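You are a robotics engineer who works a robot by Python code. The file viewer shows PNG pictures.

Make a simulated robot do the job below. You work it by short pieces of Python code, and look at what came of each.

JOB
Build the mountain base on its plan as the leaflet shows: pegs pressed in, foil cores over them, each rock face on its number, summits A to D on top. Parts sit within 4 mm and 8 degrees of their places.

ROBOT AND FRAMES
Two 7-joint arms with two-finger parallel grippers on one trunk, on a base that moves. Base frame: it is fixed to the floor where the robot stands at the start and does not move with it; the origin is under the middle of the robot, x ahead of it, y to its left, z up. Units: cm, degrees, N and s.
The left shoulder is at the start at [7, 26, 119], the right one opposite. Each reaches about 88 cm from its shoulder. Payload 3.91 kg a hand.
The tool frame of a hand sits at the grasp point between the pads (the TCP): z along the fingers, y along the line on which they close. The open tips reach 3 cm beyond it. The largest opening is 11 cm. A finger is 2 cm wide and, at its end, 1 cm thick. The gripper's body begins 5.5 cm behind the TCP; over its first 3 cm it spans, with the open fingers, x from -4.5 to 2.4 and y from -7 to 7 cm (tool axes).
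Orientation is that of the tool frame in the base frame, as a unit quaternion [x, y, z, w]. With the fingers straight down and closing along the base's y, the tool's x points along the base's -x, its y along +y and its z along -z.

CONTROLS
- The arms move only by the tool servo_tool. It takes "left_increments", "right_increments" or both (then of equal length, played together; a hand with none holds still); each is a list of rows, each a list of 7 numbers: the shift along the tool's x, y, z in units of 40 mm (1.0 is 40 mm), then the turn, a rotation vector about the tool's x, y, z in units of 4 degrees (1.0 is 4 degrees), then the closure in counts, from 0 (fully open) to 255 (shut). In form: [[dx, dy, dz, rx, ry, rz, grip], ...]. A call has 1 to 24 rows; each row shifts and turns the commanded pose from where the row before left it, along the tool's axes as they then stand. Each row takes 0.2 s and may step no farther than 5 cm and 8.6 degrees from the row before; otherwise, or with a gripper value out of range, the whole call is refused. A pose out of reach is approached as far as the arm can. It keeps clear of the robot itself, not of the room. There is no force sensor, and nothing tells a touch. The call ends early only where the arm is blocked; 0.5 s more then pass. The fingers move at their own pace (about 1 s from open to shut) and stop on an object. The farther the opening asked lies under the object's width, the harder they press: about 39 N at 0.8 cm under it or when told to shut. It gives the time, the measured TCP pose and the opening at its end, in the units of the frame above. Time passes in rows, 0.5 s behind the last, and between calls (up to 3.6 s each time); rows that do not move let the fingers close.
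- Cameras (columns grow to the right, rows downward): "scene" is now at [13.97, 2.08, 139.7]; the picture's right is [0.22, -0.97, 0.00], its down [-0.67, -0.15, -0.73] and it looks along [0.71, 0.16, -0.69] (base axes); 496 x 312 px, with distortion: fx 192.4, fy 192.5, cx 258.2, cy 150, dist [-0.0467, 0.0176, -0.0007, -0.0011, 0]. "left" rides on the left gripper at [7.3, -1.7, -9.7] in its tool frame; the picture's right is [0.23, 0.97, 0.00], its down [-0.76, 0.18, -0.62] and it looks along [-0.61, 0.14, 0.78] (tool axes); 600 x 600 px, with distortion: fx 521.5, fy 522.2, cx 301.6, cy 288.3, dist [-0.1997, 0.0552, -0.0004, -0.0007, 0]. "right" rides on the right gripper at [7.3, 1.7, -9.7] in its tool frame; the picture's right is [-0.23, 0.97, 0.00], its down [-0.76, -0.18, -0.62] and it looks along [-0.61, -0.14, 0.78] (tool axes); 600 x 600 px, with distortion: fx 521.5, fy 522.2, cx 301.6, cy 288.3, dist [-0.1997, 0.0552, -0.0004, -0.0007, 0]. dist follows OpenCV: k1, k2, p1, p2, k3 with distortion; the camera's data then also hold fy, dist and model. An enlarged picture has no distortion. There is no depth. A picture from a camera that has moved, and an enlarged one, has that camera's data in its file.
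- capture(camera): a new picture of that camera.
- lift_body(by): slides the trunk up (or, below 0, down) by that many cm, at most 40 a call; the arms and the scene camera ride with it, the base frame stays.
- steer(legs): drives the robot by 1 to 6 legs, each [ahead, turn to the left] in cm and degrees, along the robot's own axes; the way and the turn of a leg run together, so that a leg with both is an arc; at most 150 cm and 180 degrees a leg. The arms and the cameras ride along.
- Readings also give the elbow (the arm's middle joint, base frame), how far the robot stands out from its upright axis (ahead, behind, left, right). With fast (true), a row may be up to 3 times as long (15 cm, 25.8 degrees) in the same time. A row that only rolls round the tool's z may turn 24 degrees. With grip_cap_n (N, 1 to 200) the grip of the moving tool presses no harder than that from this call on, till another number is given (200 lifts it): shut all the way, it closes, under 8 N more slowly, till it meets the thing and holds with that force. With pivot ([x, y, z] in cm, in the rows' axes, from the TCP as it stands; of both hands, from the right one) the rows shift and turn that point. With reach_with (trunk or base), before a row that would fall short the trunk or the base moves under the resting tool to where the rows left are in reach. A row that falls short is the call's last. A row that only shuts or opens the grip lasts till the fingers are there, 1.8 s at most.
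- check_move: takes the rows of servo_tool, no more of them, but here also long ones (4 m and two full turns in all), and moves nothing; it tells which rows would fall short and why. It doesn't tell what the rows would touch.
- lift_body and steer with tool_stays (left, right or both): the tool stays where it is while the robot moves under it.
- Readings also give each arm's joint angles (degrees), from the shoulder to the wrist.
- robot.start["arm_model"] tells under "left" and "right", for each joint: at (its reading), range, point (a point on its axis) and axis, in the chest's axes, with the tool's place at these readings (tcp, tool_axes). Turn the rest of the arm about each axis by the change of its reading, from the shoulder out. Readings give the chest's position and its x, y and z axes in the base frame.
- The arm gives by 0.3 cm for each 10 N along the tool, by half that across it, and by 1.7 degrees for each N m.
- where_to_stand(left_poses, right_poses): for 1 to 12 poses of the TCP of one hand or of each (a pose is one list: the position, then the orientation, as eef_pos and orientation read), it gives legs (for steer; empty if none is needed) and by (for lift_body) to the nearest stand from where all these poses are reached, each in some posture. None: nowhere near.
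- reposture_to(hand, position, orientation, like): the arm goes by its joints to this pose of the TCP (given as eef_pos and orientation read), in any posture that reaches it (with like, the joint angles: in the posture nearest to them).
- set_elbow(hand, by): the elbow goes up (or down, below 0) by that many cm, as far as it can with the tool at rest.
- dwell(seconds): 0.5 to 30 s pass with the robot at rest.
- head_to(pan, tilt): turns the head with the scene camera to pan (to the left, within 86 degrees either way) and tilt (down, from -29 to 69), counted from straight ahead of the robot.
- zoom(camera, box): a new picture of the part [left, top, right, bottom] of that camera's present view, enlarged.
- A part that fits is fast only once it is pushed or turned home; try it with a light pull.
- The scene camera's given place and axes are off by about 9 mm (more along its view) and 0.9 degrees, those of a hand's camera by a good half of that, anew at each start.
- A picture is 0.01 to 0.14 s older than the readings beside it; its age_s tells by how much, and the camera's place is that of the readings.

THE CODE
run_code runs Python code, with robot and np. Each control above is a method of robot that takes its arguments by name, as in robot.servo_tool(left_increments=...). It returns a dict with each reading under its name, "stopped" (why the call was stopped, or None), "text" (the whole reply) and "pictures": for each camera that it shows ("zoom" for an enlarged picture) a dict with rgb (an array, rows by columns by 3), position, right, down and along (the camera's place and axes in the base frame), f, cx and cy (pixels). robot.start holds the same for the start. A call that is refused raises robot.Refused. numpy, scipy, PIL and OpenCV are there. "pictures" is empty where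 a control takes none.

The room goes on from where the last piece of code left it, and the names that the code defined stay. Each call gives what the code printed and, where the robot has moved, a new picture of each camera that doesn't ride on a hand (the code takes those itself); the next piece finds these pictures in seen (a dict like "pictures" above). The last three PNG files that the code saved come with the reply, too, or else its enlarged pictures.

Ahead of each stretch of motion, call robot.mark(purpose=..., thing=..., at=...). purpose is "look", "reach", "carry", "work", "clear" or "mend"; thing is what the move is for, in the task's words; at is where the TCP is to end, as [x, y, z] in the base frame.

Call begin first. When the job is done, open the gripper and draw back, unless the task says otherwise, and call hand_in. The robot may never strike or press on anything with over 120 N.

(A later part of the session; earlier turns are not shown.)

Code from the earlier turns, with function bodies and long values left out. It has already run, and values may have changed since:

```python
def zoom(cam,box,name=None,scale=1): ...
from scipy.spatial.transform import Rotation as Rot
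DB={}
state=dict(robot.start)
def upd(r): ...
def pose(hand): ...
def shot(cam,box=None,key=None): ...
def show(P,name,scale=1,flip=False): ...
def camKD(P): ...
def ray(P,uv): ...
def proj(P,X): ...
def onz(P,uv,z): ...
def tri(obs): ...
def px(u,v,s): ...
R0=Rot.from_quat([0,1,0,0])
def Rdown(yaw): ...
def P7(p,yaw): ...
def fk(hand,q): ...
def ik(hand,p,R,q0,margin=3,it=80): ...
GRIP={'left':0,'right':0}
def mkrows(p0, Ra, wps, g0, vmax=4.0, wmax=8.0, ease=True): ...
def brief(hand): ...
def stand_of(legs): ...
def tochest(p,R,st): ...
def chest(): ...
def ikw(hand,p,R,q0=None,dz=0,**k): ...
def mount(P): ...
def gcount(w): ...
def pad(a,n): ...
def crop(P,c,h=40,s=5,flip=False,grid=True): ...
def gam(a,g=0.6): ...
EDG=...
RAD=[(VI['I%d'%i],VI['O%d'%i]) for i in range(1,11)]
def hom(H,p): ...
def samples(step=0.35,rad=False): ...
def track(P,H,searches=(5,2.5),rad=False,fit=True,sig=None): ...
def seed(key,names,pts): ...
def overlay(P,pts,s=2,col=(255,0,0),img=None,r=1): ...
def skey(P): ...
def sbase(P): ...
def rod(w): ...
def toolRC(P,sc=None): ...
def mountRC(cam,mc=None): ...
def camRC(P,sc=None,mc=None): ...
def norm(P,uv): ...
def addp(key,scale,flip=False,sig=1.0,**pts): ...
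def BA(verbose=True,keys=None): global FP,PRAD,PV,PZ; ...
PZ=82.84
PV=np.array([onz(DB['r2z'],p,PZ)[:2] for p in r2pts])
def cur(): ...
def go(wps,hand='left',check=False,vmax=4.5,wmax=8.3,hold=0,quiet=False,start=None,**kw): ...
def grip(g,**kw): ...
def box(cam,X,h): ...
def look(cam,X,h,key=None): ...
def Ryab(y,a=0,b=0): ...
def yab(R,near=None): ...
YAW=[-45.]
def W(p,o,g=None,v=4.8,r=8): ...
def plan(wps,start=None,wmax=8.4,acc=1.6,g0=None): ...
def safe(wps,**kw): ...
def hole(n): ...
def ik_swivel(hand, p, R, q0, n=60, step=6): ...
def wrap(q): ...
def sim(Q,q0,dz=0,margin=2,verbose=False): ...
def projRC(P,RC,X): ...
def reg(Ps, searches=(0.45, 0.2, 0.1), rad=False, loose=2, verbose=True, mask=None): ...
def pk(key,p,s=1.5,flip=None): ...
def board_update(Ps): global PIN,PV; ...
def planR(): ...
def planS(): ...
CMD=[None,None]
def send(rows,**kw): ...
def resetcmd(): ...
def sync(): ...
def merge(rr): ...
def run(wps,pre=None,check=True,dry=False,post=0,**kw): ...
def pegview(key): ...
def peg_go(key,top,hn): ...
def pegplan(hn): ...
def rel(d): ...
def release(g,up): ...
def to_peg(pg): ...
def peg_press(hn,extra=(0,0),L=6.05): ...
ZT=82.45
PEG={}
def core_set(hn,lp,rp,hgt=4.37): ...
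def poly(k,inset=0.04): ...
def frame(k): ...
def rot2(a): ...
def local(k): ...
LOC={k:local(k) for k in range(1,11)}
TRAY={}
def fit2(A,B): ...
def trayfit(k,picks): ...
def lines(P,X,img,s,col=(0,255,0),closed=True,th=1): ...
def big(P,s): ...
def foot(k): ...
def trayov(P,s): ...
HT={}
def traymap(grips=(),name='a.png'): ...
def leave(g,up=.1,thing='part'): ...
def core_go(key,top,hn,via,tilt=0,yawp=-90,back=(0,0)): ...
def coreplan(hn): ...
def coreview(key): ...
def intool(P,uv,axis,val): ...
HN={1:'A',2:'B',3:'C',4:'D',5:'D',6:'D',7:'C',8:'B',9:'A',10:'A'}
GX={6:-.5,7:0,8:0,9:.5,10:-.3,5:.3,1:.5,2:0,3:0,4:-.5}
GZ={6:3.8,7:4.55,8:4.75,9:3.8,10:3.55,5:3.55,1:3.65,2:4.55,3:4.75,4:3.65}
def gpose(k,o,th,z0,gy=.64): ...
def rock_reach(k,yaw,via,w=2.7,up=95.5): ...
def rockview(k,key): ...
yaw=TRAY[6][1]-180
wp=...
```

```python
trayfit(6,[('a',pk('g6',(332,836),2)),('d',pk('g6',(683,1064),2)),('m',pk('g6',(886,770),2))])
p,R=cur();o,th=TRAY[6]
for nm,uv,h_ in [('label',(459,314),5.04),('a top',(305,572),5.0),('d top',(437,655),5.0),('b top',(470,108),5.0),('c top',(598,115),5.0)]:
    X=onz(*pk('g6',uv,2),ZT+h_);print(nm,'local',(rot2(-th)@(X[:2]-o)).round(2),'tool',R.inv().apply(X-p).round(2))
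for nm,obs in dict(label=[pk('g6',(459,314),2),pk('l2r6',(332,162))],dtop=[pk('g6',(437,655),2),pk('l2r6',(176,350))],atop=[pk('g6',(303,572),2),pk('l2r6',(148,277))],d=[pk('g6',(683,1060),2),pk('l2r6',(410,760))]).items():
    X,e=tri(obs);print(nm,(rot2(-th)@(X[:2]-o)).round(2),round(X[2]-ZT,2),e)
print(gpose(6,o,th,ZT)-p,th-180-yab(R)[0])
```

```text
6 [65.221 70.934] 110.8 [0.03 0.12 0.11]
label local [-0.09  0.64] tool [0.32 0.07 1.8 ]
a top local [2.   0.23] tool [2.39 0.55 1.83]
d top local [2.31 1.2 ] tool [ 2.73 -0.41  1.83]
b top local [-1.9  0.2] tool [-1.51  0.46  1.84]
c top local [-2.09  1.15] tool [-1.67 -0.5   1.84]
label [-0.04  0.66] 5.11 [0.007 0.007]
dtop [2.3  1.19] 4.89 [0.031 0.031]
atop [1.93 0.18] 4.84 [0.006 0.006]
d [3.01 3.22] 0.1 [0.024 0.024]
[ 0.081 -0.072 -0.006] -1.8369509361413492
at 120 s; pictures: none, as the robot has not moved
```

```python
BX=box('left',np.r_[rot2(th)@[0,1.8]+o,ZT+1.8],150)
robot.mark(purpose='carry',thing='rock face 6',at=gpose(6,*frame(6),PZ).tolist())
send([[0,0,0,0,0,0,255]],grip_cap_n=15);brief('left')
run([W(rel([0,0,1.5]),yab(CMD[1]),v=1.5)])
P=shot('left',BX,'h6');shot('left',None,'h6f')
p,R=cur()
def model_pts(k,h=None):
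    L=LOC[k];return np.array([np.r_[L[n],0] for n in 'abcmd'])
def nominal_inhand(k,flip,x0,z0,y0=.68):
    # rock frame -> tool frame
    Rt=Rot.from_euler('z',180 if flip else 0,degrees=True)*R0
    return Rt.inv(),-Rt.inv().apply([x0,y0,z0])
def draw_rock(P,k,Rw,tw,img,s,col=(0,255,0)):
    F=model_pts(k);lines(P,Rw.apply(F)+tw,img,s,col)
    L=LOC[k];h=HT[k]
    def at(p,q,y): return p+(q-p)*(y-p[1])/(q[1]-p[1])
    top=np.array([np.r_[at(L['a'],L['d'],0.05),h],np.r_[at(L['b'],L['c'],0.05),h],np.r_[at(L['b'],L['c'],1.3),h],np.r_[at(L['a'],L['d'],1.3),h]])
    lines(P,Rw.apply(top)+tw,img,s,(0,255,255))
    overlay(P,proj(P,Rw.apply(np.array([np.r_[L['pin'],h]]))+tw),s,(255,0,0),img,3)
    return img
Ri,ti=nominal_inhand(6,True,-.38,GZ[6]+3.03)
show(draw_rock(P,6,R*Ri,p+R.apply(ti),big(P,2),2),'a.png',1,True)
```

```text
left p [64.71 70.33 89.3 ] yaw,pitch,roll [-67.411  -0.159  -0.445] w 1.24 q [89.7, 105.7, -132.8, 64.3, -50.3, 17.5, 15.1] stopped None
2 rows left p [64.8  70.3  90.81] yaw,pitch,roll [-67.412  -0.254   0.032] w 1.24 q [87.1, 107.3, -126.7, 65.7, -53.2, 16.1, 13.9] stopped None
at 123 s; pictures: scene, a.png
```

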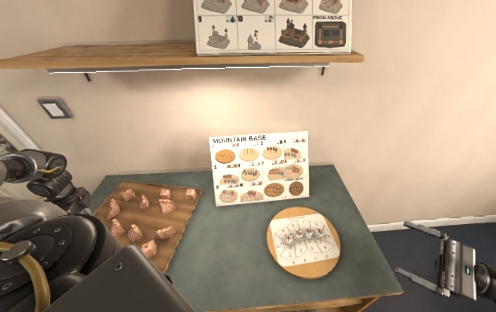

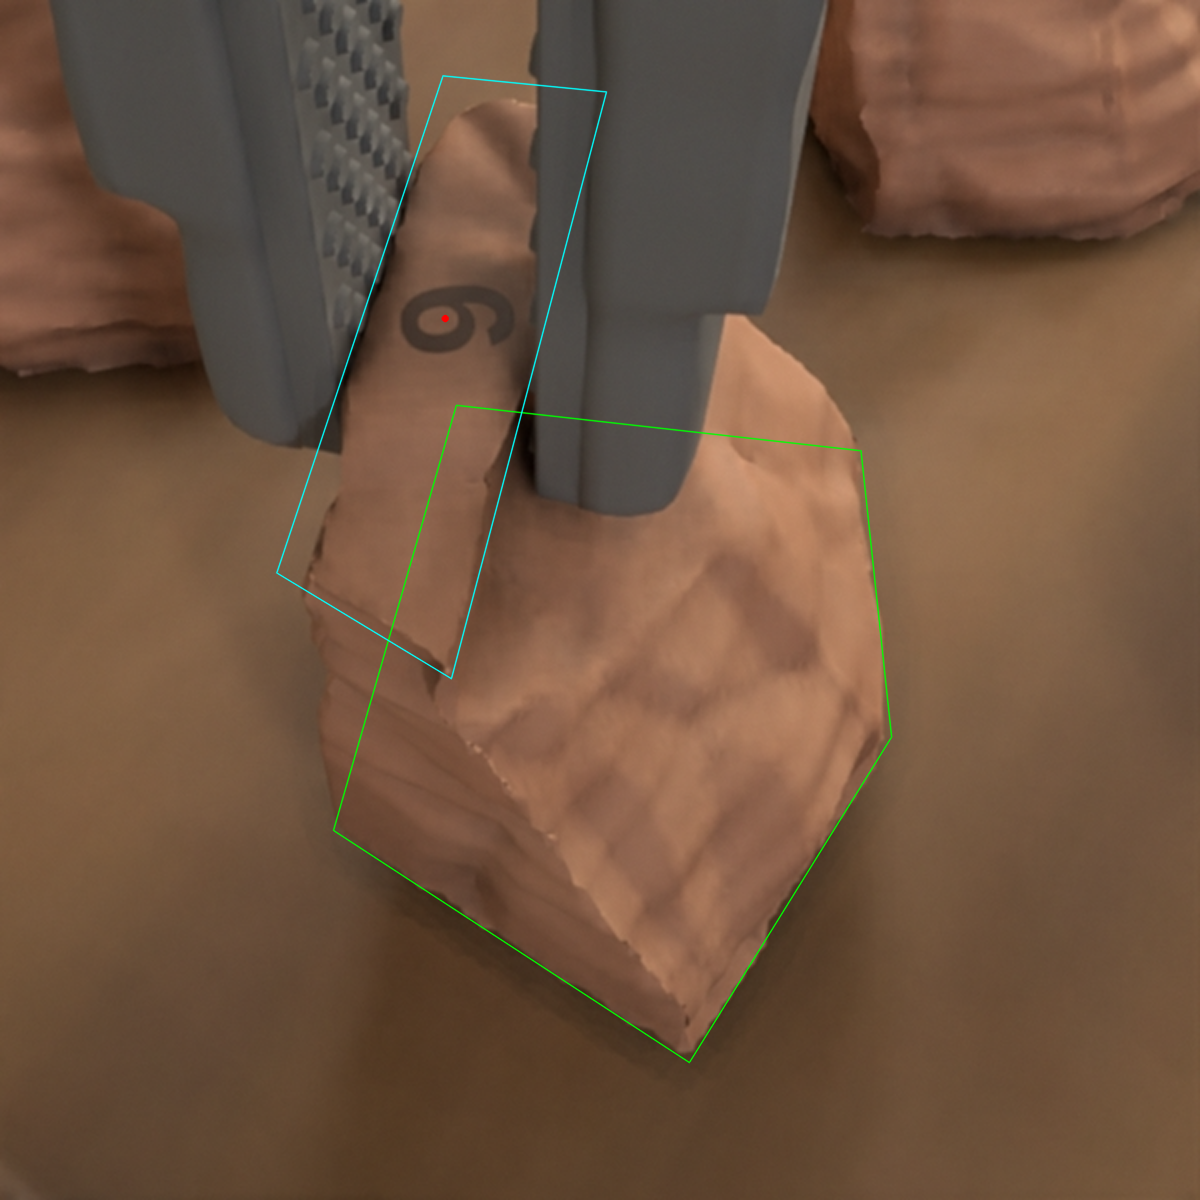

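```python
def run(wps,pre=None,check=True,dry=False,post=0,**kw):
    for wm in (8.4,9.5,10.5,11.5,12.5,14,15.5):
        rows,Q=plan(wps,tuple(CMD),g0=pre,wmax=wm)
        if len(rows)+(pre is not None)<=24: break
    else: wm=8.4;rows,Q=plan(wps,tuple(CMD),g0=pre,wmax=wm)
    if wm>8.4: kw['fast']=True
    if pre is not None: rows=[[0,0,0,0,0,0,int(pre)]]+rows
    rows+=[[0,0,0,0,0,0,rows[-1][6]]]*post
    if check:
        t=robot.check_move(left_increments=merge(rows))['text']
        if dry or not t.startswith('every row is in reach'):
            print(len(rows),'rows:',wm,t)
            if not dry: raise RuntimeError('not run')
            return t.startswith('every row is in reach')
    nch=int(np.ceil(len(rows)/24));sz=int(np.ceil(len(rows)/nch))
    for i in range(0,len(rows),sz):
        r=send(rows[i:i+sz],**kw)
        if r['stopped']: YAW[0]=Q[min(i+sz,len(Q))-1][3];raise RuntimeError('stopped')
    YAW[0]=Q[-1][3];print(len(rows),'rows',wm,end=' ');brief('left')
    return r
def target(k,Ri,ti,dz=0,near=None):
    o,th=frame(k);Rw=Rot.from_euler('z',th,degrees=True);Rt=Rw*Ri.inv()
    return np.r_[o,PZ+dz]-Rt.apply(ti),yab(Rt,near)
def carry_wp(pe,oe,via,up,rot0=0.0):
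    p=CMD[0];o0=yab(CMD[1])
    pts=[np.r_[p[:2],up]]+[np.r_[v,up] for v in via]+[np.r_[pe[:2],max(up,pe[2]+1.5)]]
    s=np.r_[0,np.cumsum([np.linalg.norm(a-b) for a,b in zip(pts[1:],pts[:-1])])];s/=s[-1]
    return [W(pts[0],o0,r=1.5)]+[W(q,o0+(oe-o0)*t,r=18) for q,t in zip(pts[1:-1],s[1:-1])]+[W(pts[-1],oe,r=1.5),W(pe,oe,v=2)]
IH=nominal_inhand(6,True,-.38,GZ[6]+3.03,.65)
pe,oe=target(6,*IH,dz=3.9,near=-272);print(pe,oe)
wp=carry_wp(pe,oe,[(69,48),(73,20)],97)
_,Q=plan(wp,tuple(CMD));qs,e=sim(Q,state['left_joint angles']);print(qs[::4].round(0),e)
def rockplan(k,hl=150):
    reg([shot('left',[0,0,330,330]),shot('left',[270,0,600,330]),shot('left')]);p,R=cur();Rw,tw=R*IH[0],p+R.apply(IH[1])
    c=Rw.apply([0,1.8,1.8])+tw
    a=look('left',c,hl,'pl');reg(planR());b=look('right',c+[0,0,.3],62,'pr')
    reg(planS());s=look('scene',c,26,'ps')
    o,th=frame(k);print('rock - place',(tw-np.r_[o,PZ]).round(2),'rot',(Rw*Rot.from_euler('z',-th,degrees=True)).as_rotvec(degrees=True).round(2))
    show(draw_rock(a,k,Rw,tw,big(a,2),2),'a.png',1,True);show(draw_rock(b,k,Rw,tw,big(b,2),2),'b.png');show(draw_rock(s,k,Rw,tw,big(s,2),2),'c.png')
if run(wp,dry=True): run(wp);sync();rockplan(6)
```

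```text
[ 76.097 -15.393  94.542] [-272.417   -0.      -0.   ]
[[  83.  109. -118.   67.  -58.   15.   12.]
 [  78.  112. -102.   95.  -67.    3.    6.]
 [  78.  103.  -98.  114.  -70.   -6.    0.]
 [  79.   85.  -96.  124.  -76.  -10.   -4.]
 [  81.   63.  -95.  123.  -81.  -11.  -15.]
 [  84.   41.  -96.  111.  -82.   -8.  -37.]
 [  86.   21.  -99.   89.  -80.   -4.  -71.]] 0.009081527551241803
23 rows: 10.5 every row is in reach
23 rows 10.5 left p [ 76.08 -15.36  94.49] yaw,pitch,roll [87.569  0.003  0.162] w 1.24 q [90.2, 7.6, -114.7, 73.9, -66.2, 6.9, -87.2] stopped None
meas-cmd [-0.04 -0.   -0.04] [ 0.01  0.04 -0.04]
reg left n 267 / 273 rms 0.35 [ 0.05  0.12 -0.04] [-0.    0.02  0.04]
reg right n 263 / 272 rms 0.46 [-0.02 -0.01 -0.04] [-0.    0.01  0.02]
reg scene n 291 / 292 rms 0.27 [ 0.    0.01 -0.02] [0.03 0.06 0.01]
rock - place [-0.06  0.03  3.9 ] rot [ 0.07  0.16 -0.09]
at 128 s; pictures: scene, a.png, b.png, c.png
```

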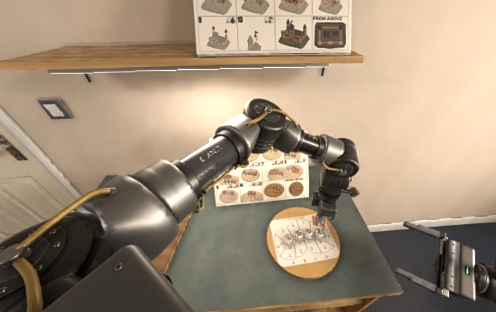

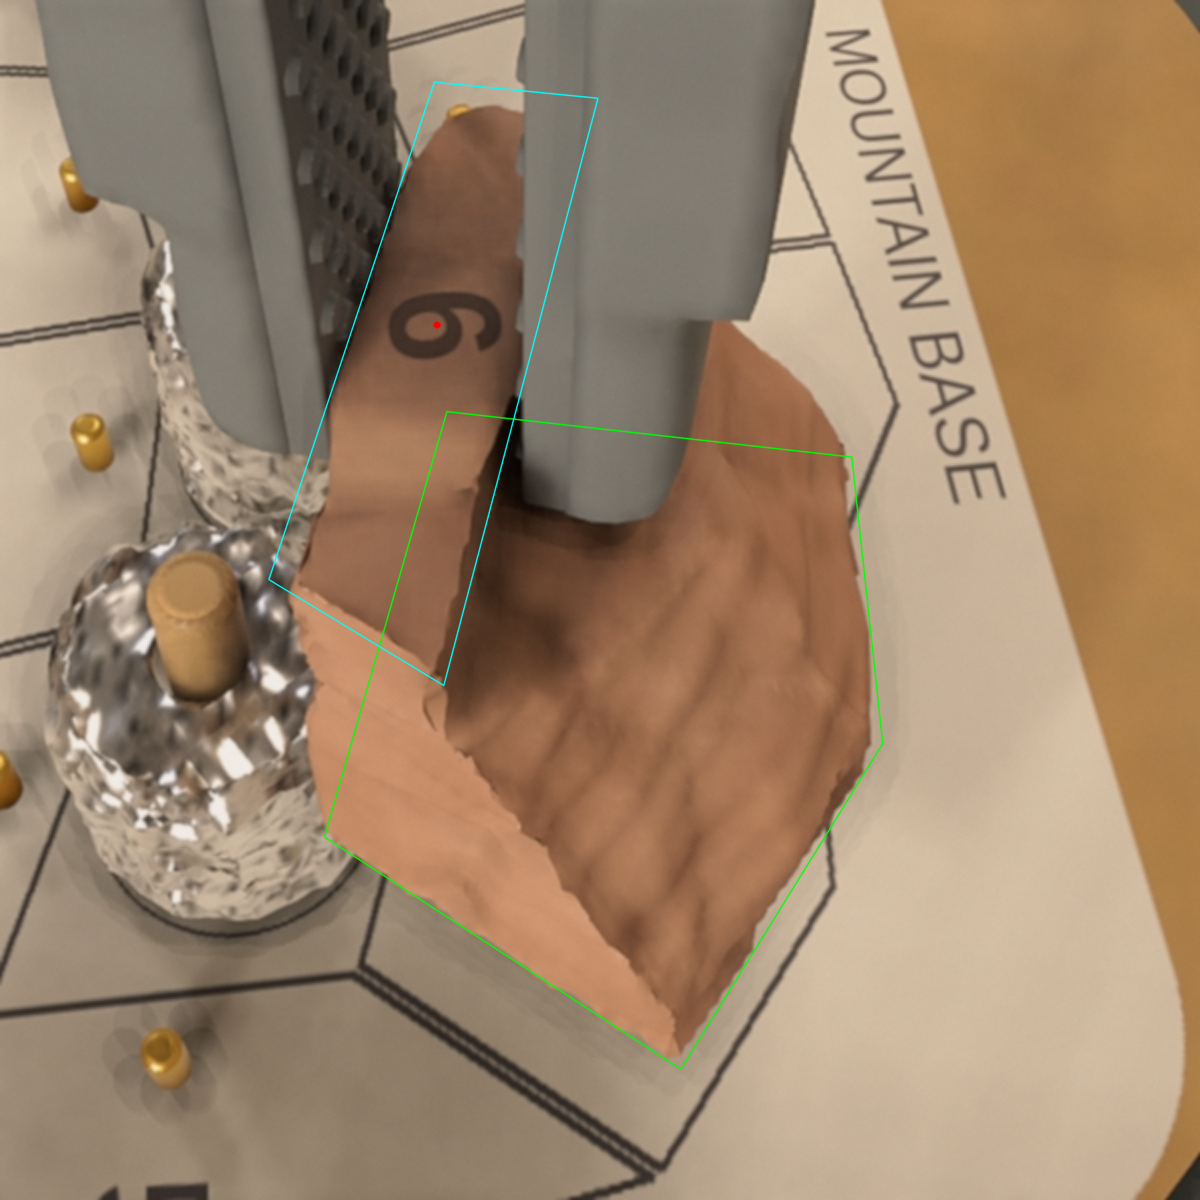

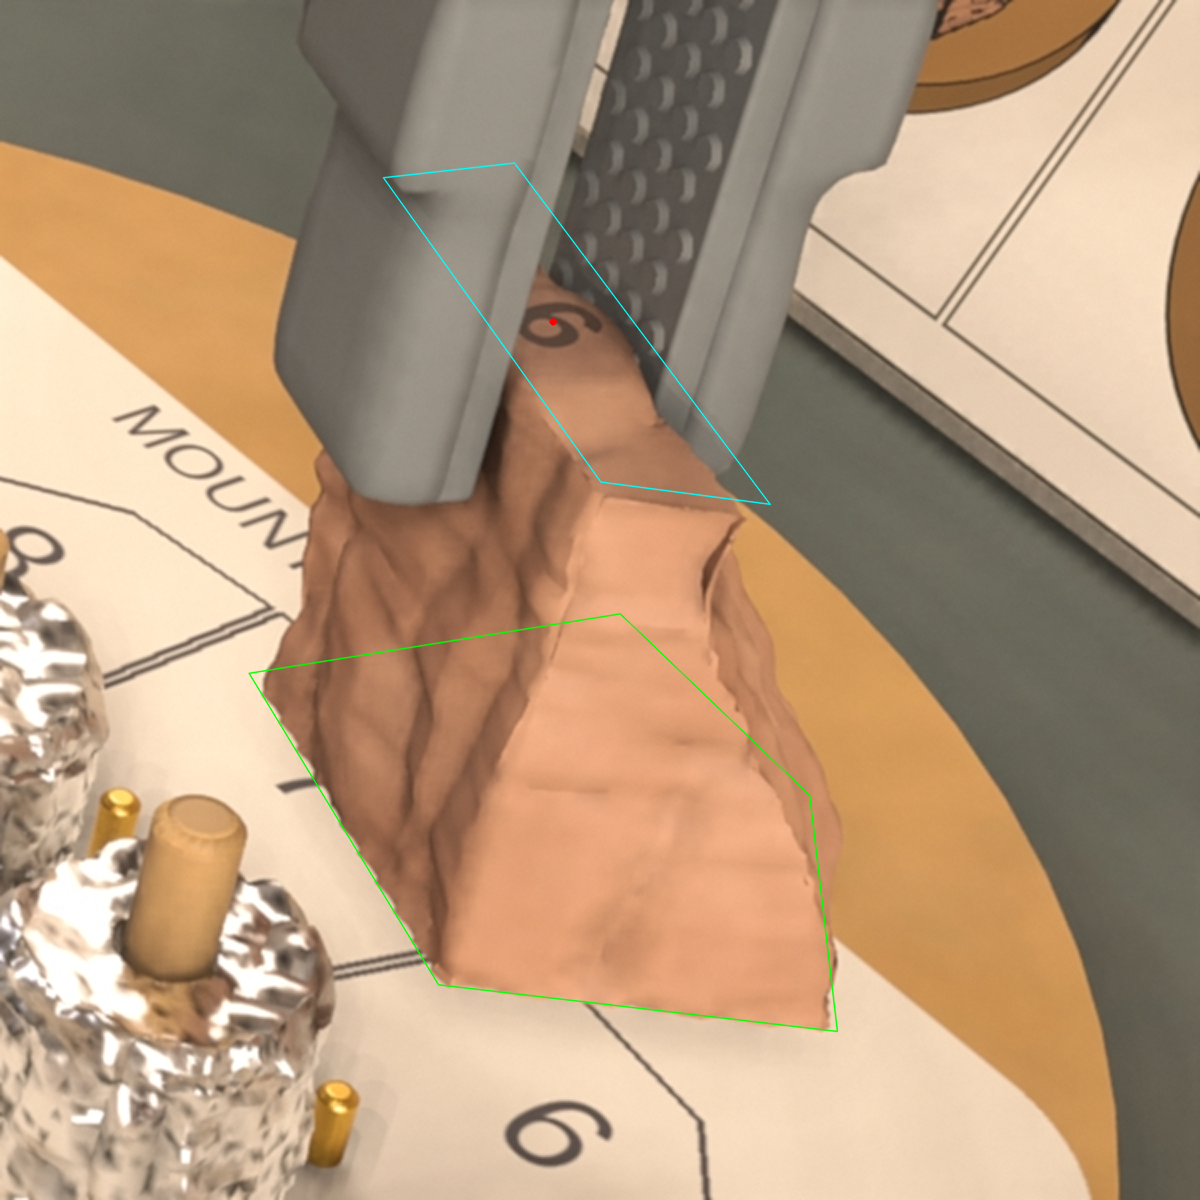

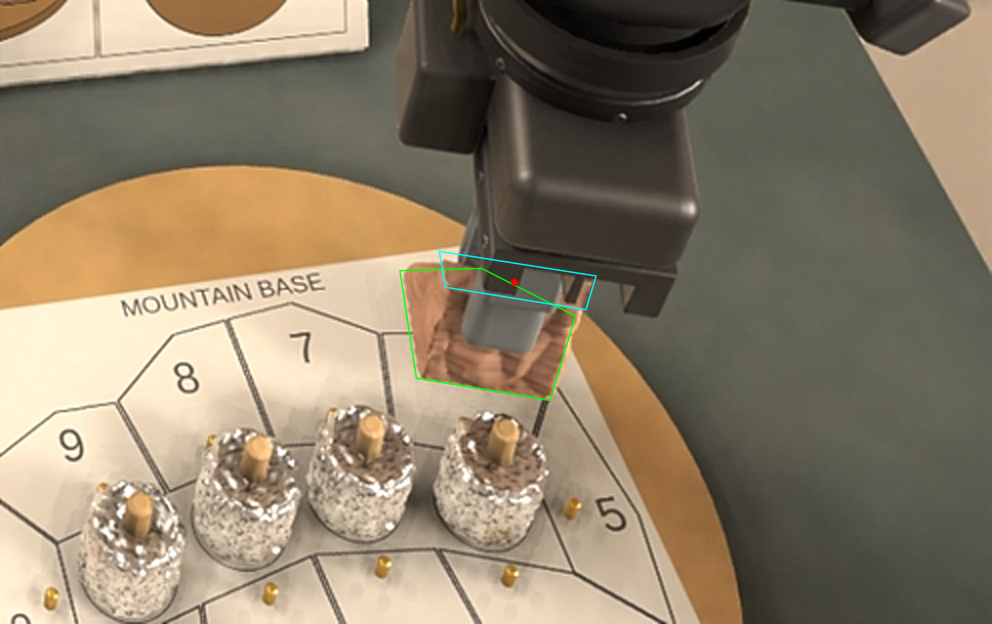

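```python
def rock_set(k,over=.28,slow_from=1.2,thing=None):
    p,R=cur();pe,oe=target(k,*IH);Rt=Ryab(*oe);dR=Rt*R.inv();oc=yab(dR*CMD[1]);d=pe-p
    print('corr',d.round(2),dR.as_rotvec(degrees=True).round(2))
    robot.mark(purpose='carry',thing=thing or 'rock face %s'%k,at=pe.tolist())
    z1=min(-.4,d[2]+3.3) if d[2]>-4.5 else -.4
    run([W(rel([d[0],d[1],z1]),oc,v=1,r=.2),W(rel(d+[0,0,slow_from]),oc,v=1.4,r=.3),W(rel(d-[0,0,over]),oc,v=.6)])
    return seated(k)
def seated(k):
    reg([shot('left',[0,0,330,330]),shot('left',[270,0,600,330]),shot('left')]);p,R=cur();Rw,tw=R*IH[0],p+R.apply(IH[1]);o,th=frame(k)
    print('rock - place',(tw-np.r_[o,PZ]).round(2),'rot',(Rw*Rot.from_euler('z',-th,degrees=True)).as_rotvec(degrees=True).round(2),'lag',(p-CMD[0]).round(2))
    c=Rw.apply([0,1.8,1.8])+tw;a=look('left',c,150,'pl2');reg(planR());b=look('right',c+[0,0,.3],62,'pr2')
    show(draw_rock(a,k,Rw,tw,big(a,1.5),1.5),'a.png',1,True);show(draw_rock(b,k,Rw,tw,big(b,1.5),1.5),'b.png')
    return tw[2]-PZ
rock_set(6)
```

```text
corr [ 0.04 -0.02 -3.9 ] [-0.07 -0.16  0.09]
5 rows 8.4 left p [ 76.03 -15.55  90.51] yaw,pitch,roll [87.569 -0.007 -0.324] w 1.24 q [86.1, 6.2, -116.6, 69.6, -63.3, 5.2, -89.1] stopped None
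reg left n 280 / 285 rms 0.35 [0.09 0.07 0.02] [-0.02  0.12  0.11]
rock - place [ 0.03 -0.02 -0.01] rot [ 0.11 -0.3   0.02] lag [-0.06 -0.01  0.32]
reg right n 232 / 244 rms 0.46 [-0.02 -0.02 -0.01] [-0.06  0.08 -0.01]
at 130 s; pictures: scene, a.png, b.png
```

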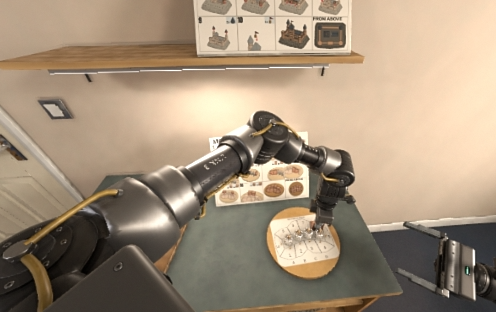

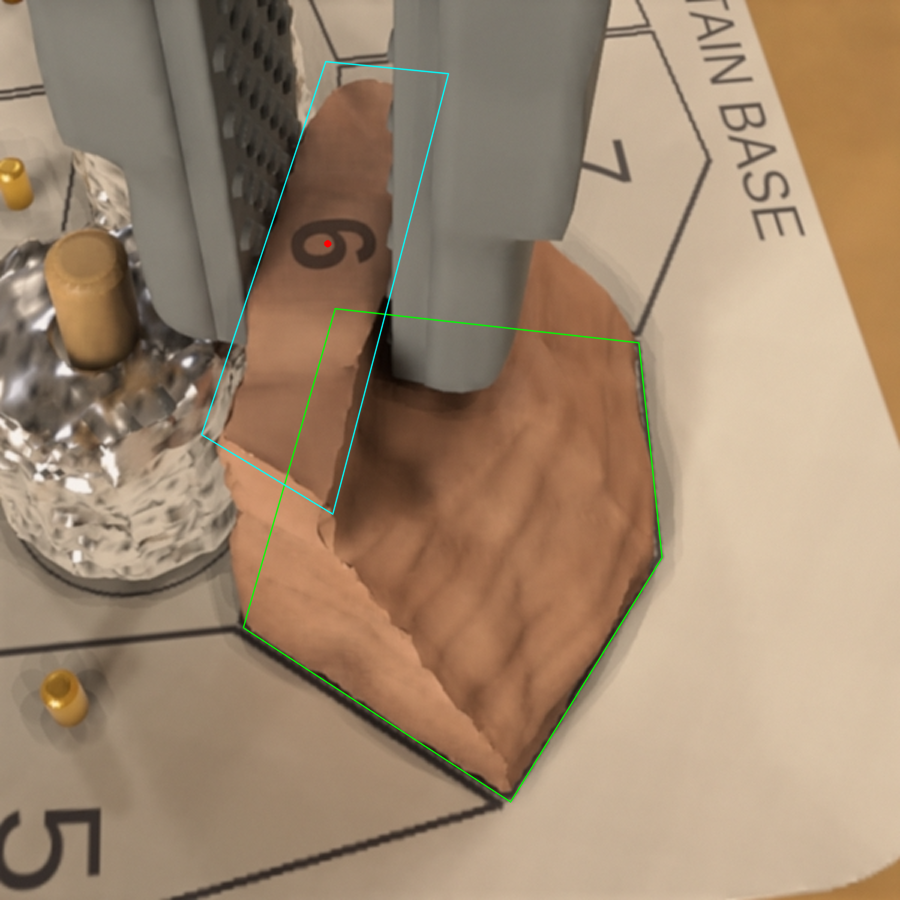

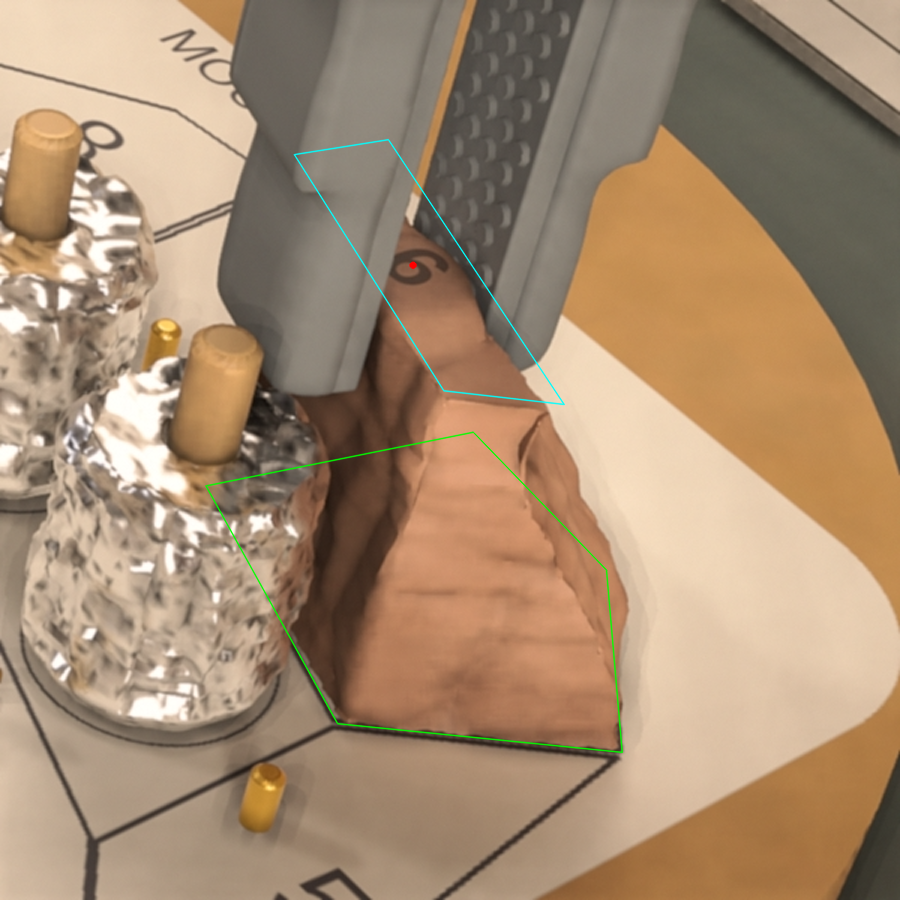

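```python
trayfit(7,[('b',pk('s0b',(226,148),2)),('c',pk('s0b',(125,210),2)),('b',pk('l0z',(497,620),1.6,False)),('c',pk('l0z',(560,567),1.6,False)),('d',pk('h6',(862,238),2)),('m',pk('h6',(1135,240),2))])
def next_rock(k,yaw,via,prev,wopen=1.75,relax=.28,up=96):
    wp,g=rock_reach(k,yaw,via,up=up)
    if not run(wp,dry=True): return
    leave(gcount(wopen),relax,prev);wp,g=rock_reach(k,yaw,via,up=up)
    wp.insert(0,W(rel([0,0,1.8]),yab(CMD[1]),v=1.5,r=.5))
    robot.mark(purpose='reach',thing='rock face %d'%k,at=g.tolist())
    run(wp);sync();rockview(k,'g%d'%k);planview()
def planview(name='b.png'):
    b=look('right',np.r_[PV.mean(0),PZ+1.5],115,'pv');reg(b);im=big(b,1.5)
    for a_,b_ in EDG+RAD: lines(b,np.c_[PV[[a_,b_]],[PZ,PZ]],im,1.5,closed=False)
    show(im,name)
next_rock(7,TRAY[7][1]-180,[(73,20,96),(69,44,96)],'rock face 6')
```

```text
7 [66.288 59.961] 59.1 [0.09 0.16 0.28 0.18 0.14 0.21]
22 rows: 8.4 every row is in reach
23 rows 8.4 left p [65.94 60.25 90.  ] yaw,pitch,roll [-121.079    0.1      0.056] w 2.66 q [87.1, 109.9, -120.8, 89.3, -56.4, 1.4, -23.7] stopped None
meas-cmd [ 0.18 -0.13 -0.03] [ 0.02 -0.09 -0.11]
reg right n 240 / 252 rms 0.49 [0.01 0.07 0.04] [-0.05  0.03  0.02]
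at 136 s; pictures: scene, a.png, b.png
```

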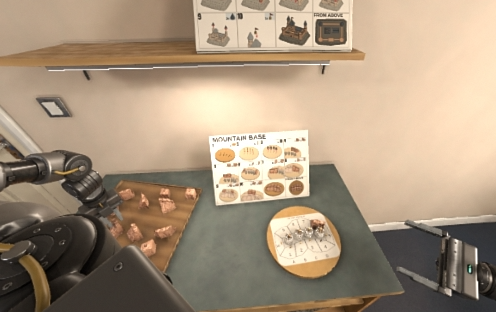

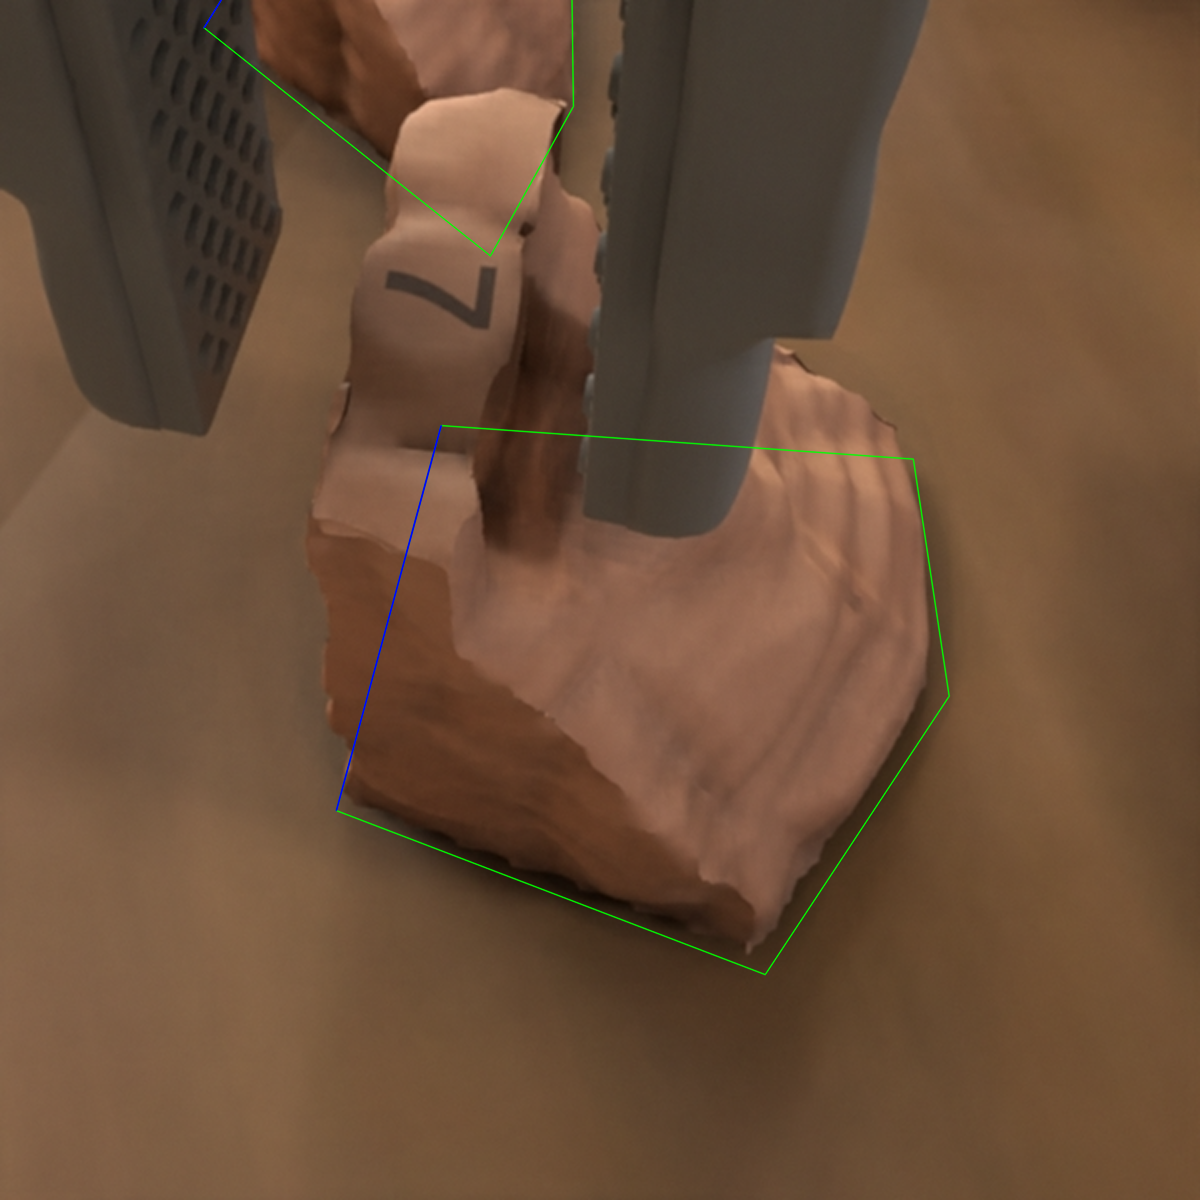

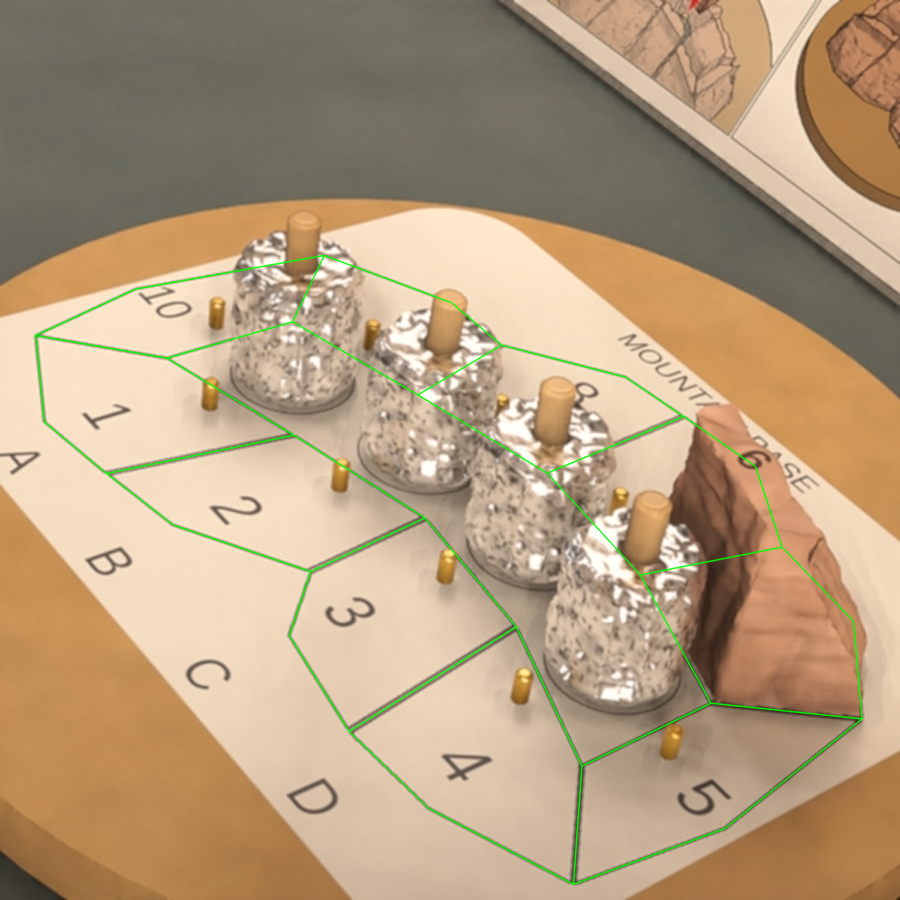

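```python
def inset_poly(Pn,d):
    Pn=np.array(Pn);n_=len(Pn);cen=Pn.mean(0);Ls=[]
    for i in range(n_):
        t=Pn[(i+1)%n_]-Pn[i];t/=np.linalg.norm(t);nr=np.array([-t[1],t[0]]);nr*=np.sign(nr@(cen-Pn[i]));Ls.append((nr,nr@Pn[i]+d))
    return np.array([np.linalg.solve([Ls[i-1][0],Ls[i][0]],[Ls[i-1][1],Ls[i][1]]) for i in range(n_)])
LOCV={k:dict(zip('abcmd',inset_poly([LOC[k][n] for n in 'abcmd'],.05))) for k in range(1,11)}
def trayfit(k,picks):
    o,th,e=fit2([LOCV[k][n] for n,_ in picks],[onz(*p,ZT)[:2] for _,p in picks]);TRAY[k]=(o,th);print(k,o,round(th,1),e.round(2))
def model_pts(k): return np.array([np.r_[LOCV[k][n],0] for n in 'abcmd'])
def rock_grip(k,force=15,lift=1.5):
    global IH
    p,R=cur();o,th=TRAY[k];g=gpose(k,o,th,ZT,.65);y=yab(R)[0];dy=(th-y+90)%180-90;flip=abs((th-y+180)%360-180)>90
    d=g-p;dl=rot2(-th)@d[:2];print('offset local',dl.round(2),'dz',round(d[2],2),'yaw',round(dy,1))
    rows=[]
    if abs(dl[1])>.1 or abs(dy)>2.5 or abs(d[2])>.15 or abs(dl[0])>.3:
        robot.mark(purpose='reach',thing='rock face %d'%k,at=g.tolist())
        rows=[[float(x) for x in CMD[1].inv().apply(d)/4]+[0,0,float(-dy/4),GRIP['left']]];p=g;YAW[0]+=dy
    send(rows+[[0,0,0,0,0,0,255]],grip_cap_n=force);brief('left')
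    robot.mark(purpose='carry',thing='rock face %d'%k,at=gpose(k,*frame(k),PZ).tolist())
    run([W(rel([0,0,lift]),yab(CMD[1]),v=1.5)])
    x0=(rot2(-th)@(p[:2]-o))[0];IH=nominal_inhand(k,flip,x0,p[2]-ZT,.65);handview(k)
def handview(k):
    p,R=cur();Rw,tw=R*IH[0],p+R.apply(IH[1]);P=look('left',Rw.apply([0,1.8,1.8])+tw,150,'h%s'%k);shot('left',None,'h%sf'%k)
    show(draw_rock(P,k,Rw,tw,big(P,2),2),'a.png',1,True)
trayfit(7,[('a',pk('g7',(345,803),2)),('d',pk('g7',(752,955),2)),('m',pk('g7',(930,685),2))])
rock_grip(7)
```

```text
7 [66.346 59.899] 59.7 [0.07 0.04 0.04]
offset local [-0.01  0.15] dz 0.03 yaw 0.7
left p [65.74 60.28 89.99] yaw,pitch,roll [-120.254    0.099    0.057] w 1.25 q [87.1, 110.0, -120.9, 89.2, -56.3, 1.4, -23.2] stopped None
2 rows 8.4 left p [65.64 60.32 91.45] yaw,pitch,roll [-120.254    0.199    0.114] w 1.25 q [85.6, 111.3, -116.5, 90.6, -59.4, 1.3, -23.3] stopped None
at 139 s; pictures: scene, a.png
```

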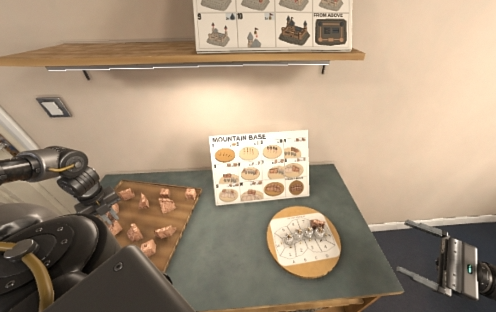

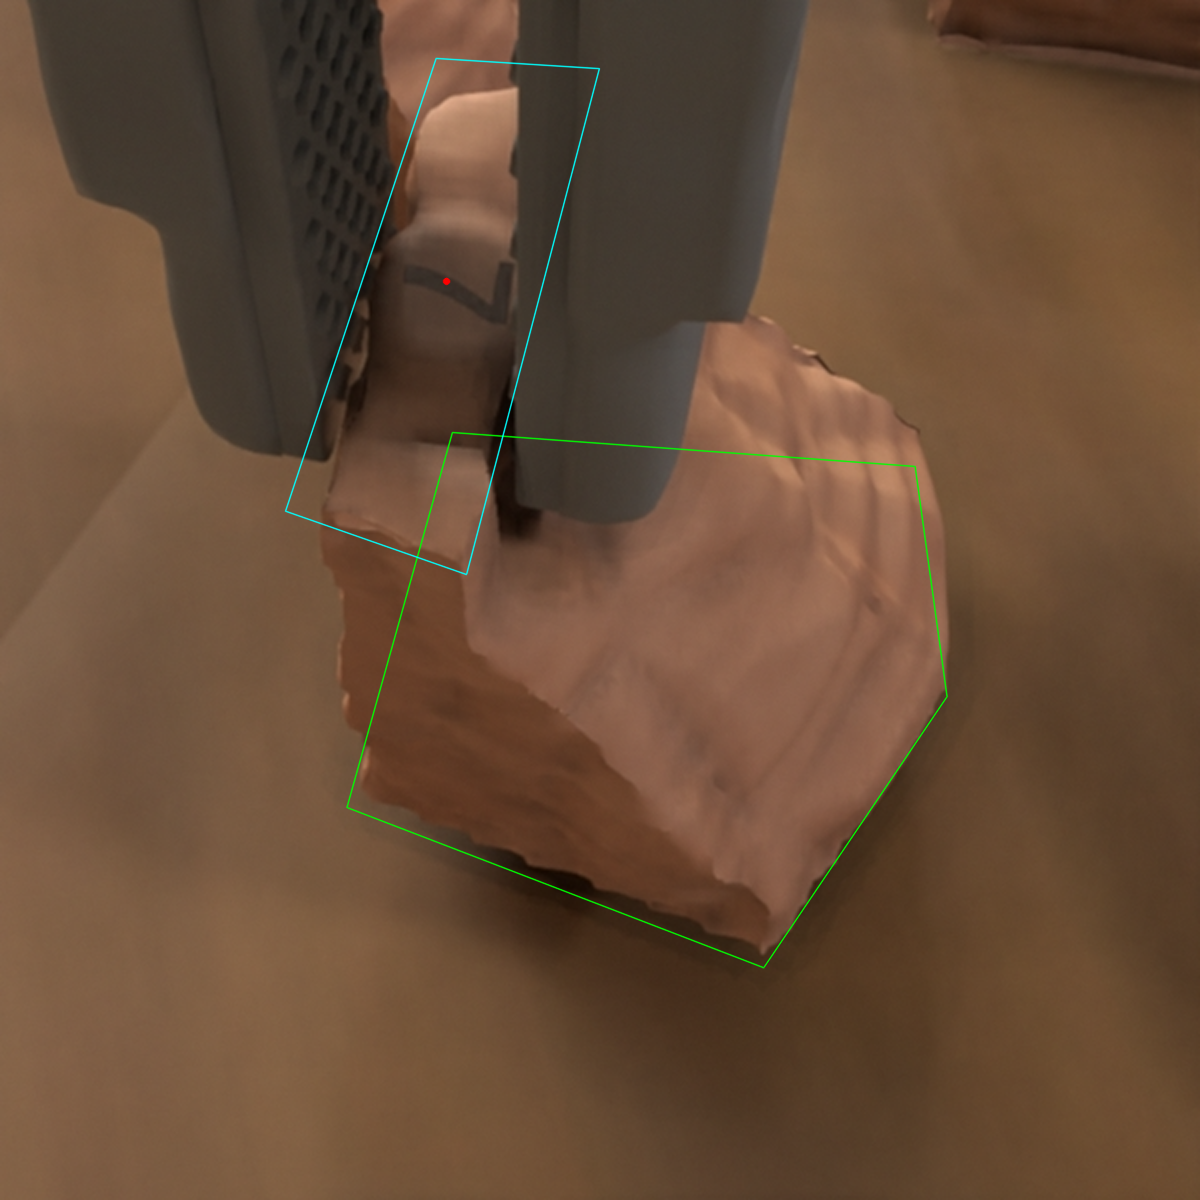

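```python
def rock_carry(k,near,via,dz,up):
    pe,oe=target(k,*IH,dz=dz,near=near);wp=carry_wp(pe,oe,via,up)
    robot.mark(purpose='carry',thing='rock face %s'%k,at=target(k,*IH)[0].tolist())
    if run(wp,dry=True): run(wp);sync();rockplan(k)
rock_carry(7,-259,[(69,44),(73,20)],5.6,97.5)
```

```text
19 rows: 8.4 every row is in reach
19 rows 8.4 left p [ 75.74 -11.57  96.93] yaw,pitch,roll [100.55    0.323   0.03 ] w 1.25 q [93.1, 14.7, -112.4, 85.2, -68.4, 4.8, -70.9] stopped None
meas-cmd [-0.07 -0.08 -0.05] [-0.25  0.01 -0.23]
reg left n 216 / 216 rms 0.46 [ 0.07  0.15 -0.03] [0.06 0.05 0.08]
reg right n 236 / 247 rms 0.44 [ 0.    0.   -0.07] [-0.02  0.03  0.03]
reg scene n 261 / 264 rms 0.27 [ 0.    0.01 -0.02] [0.03 0.05 0.01]
rock - place [-0.03 -0.05  5.63] rot [-0.19  0.16 -0.26]
at 143 s; pictures: scene, a.png, b.png, c.png
```

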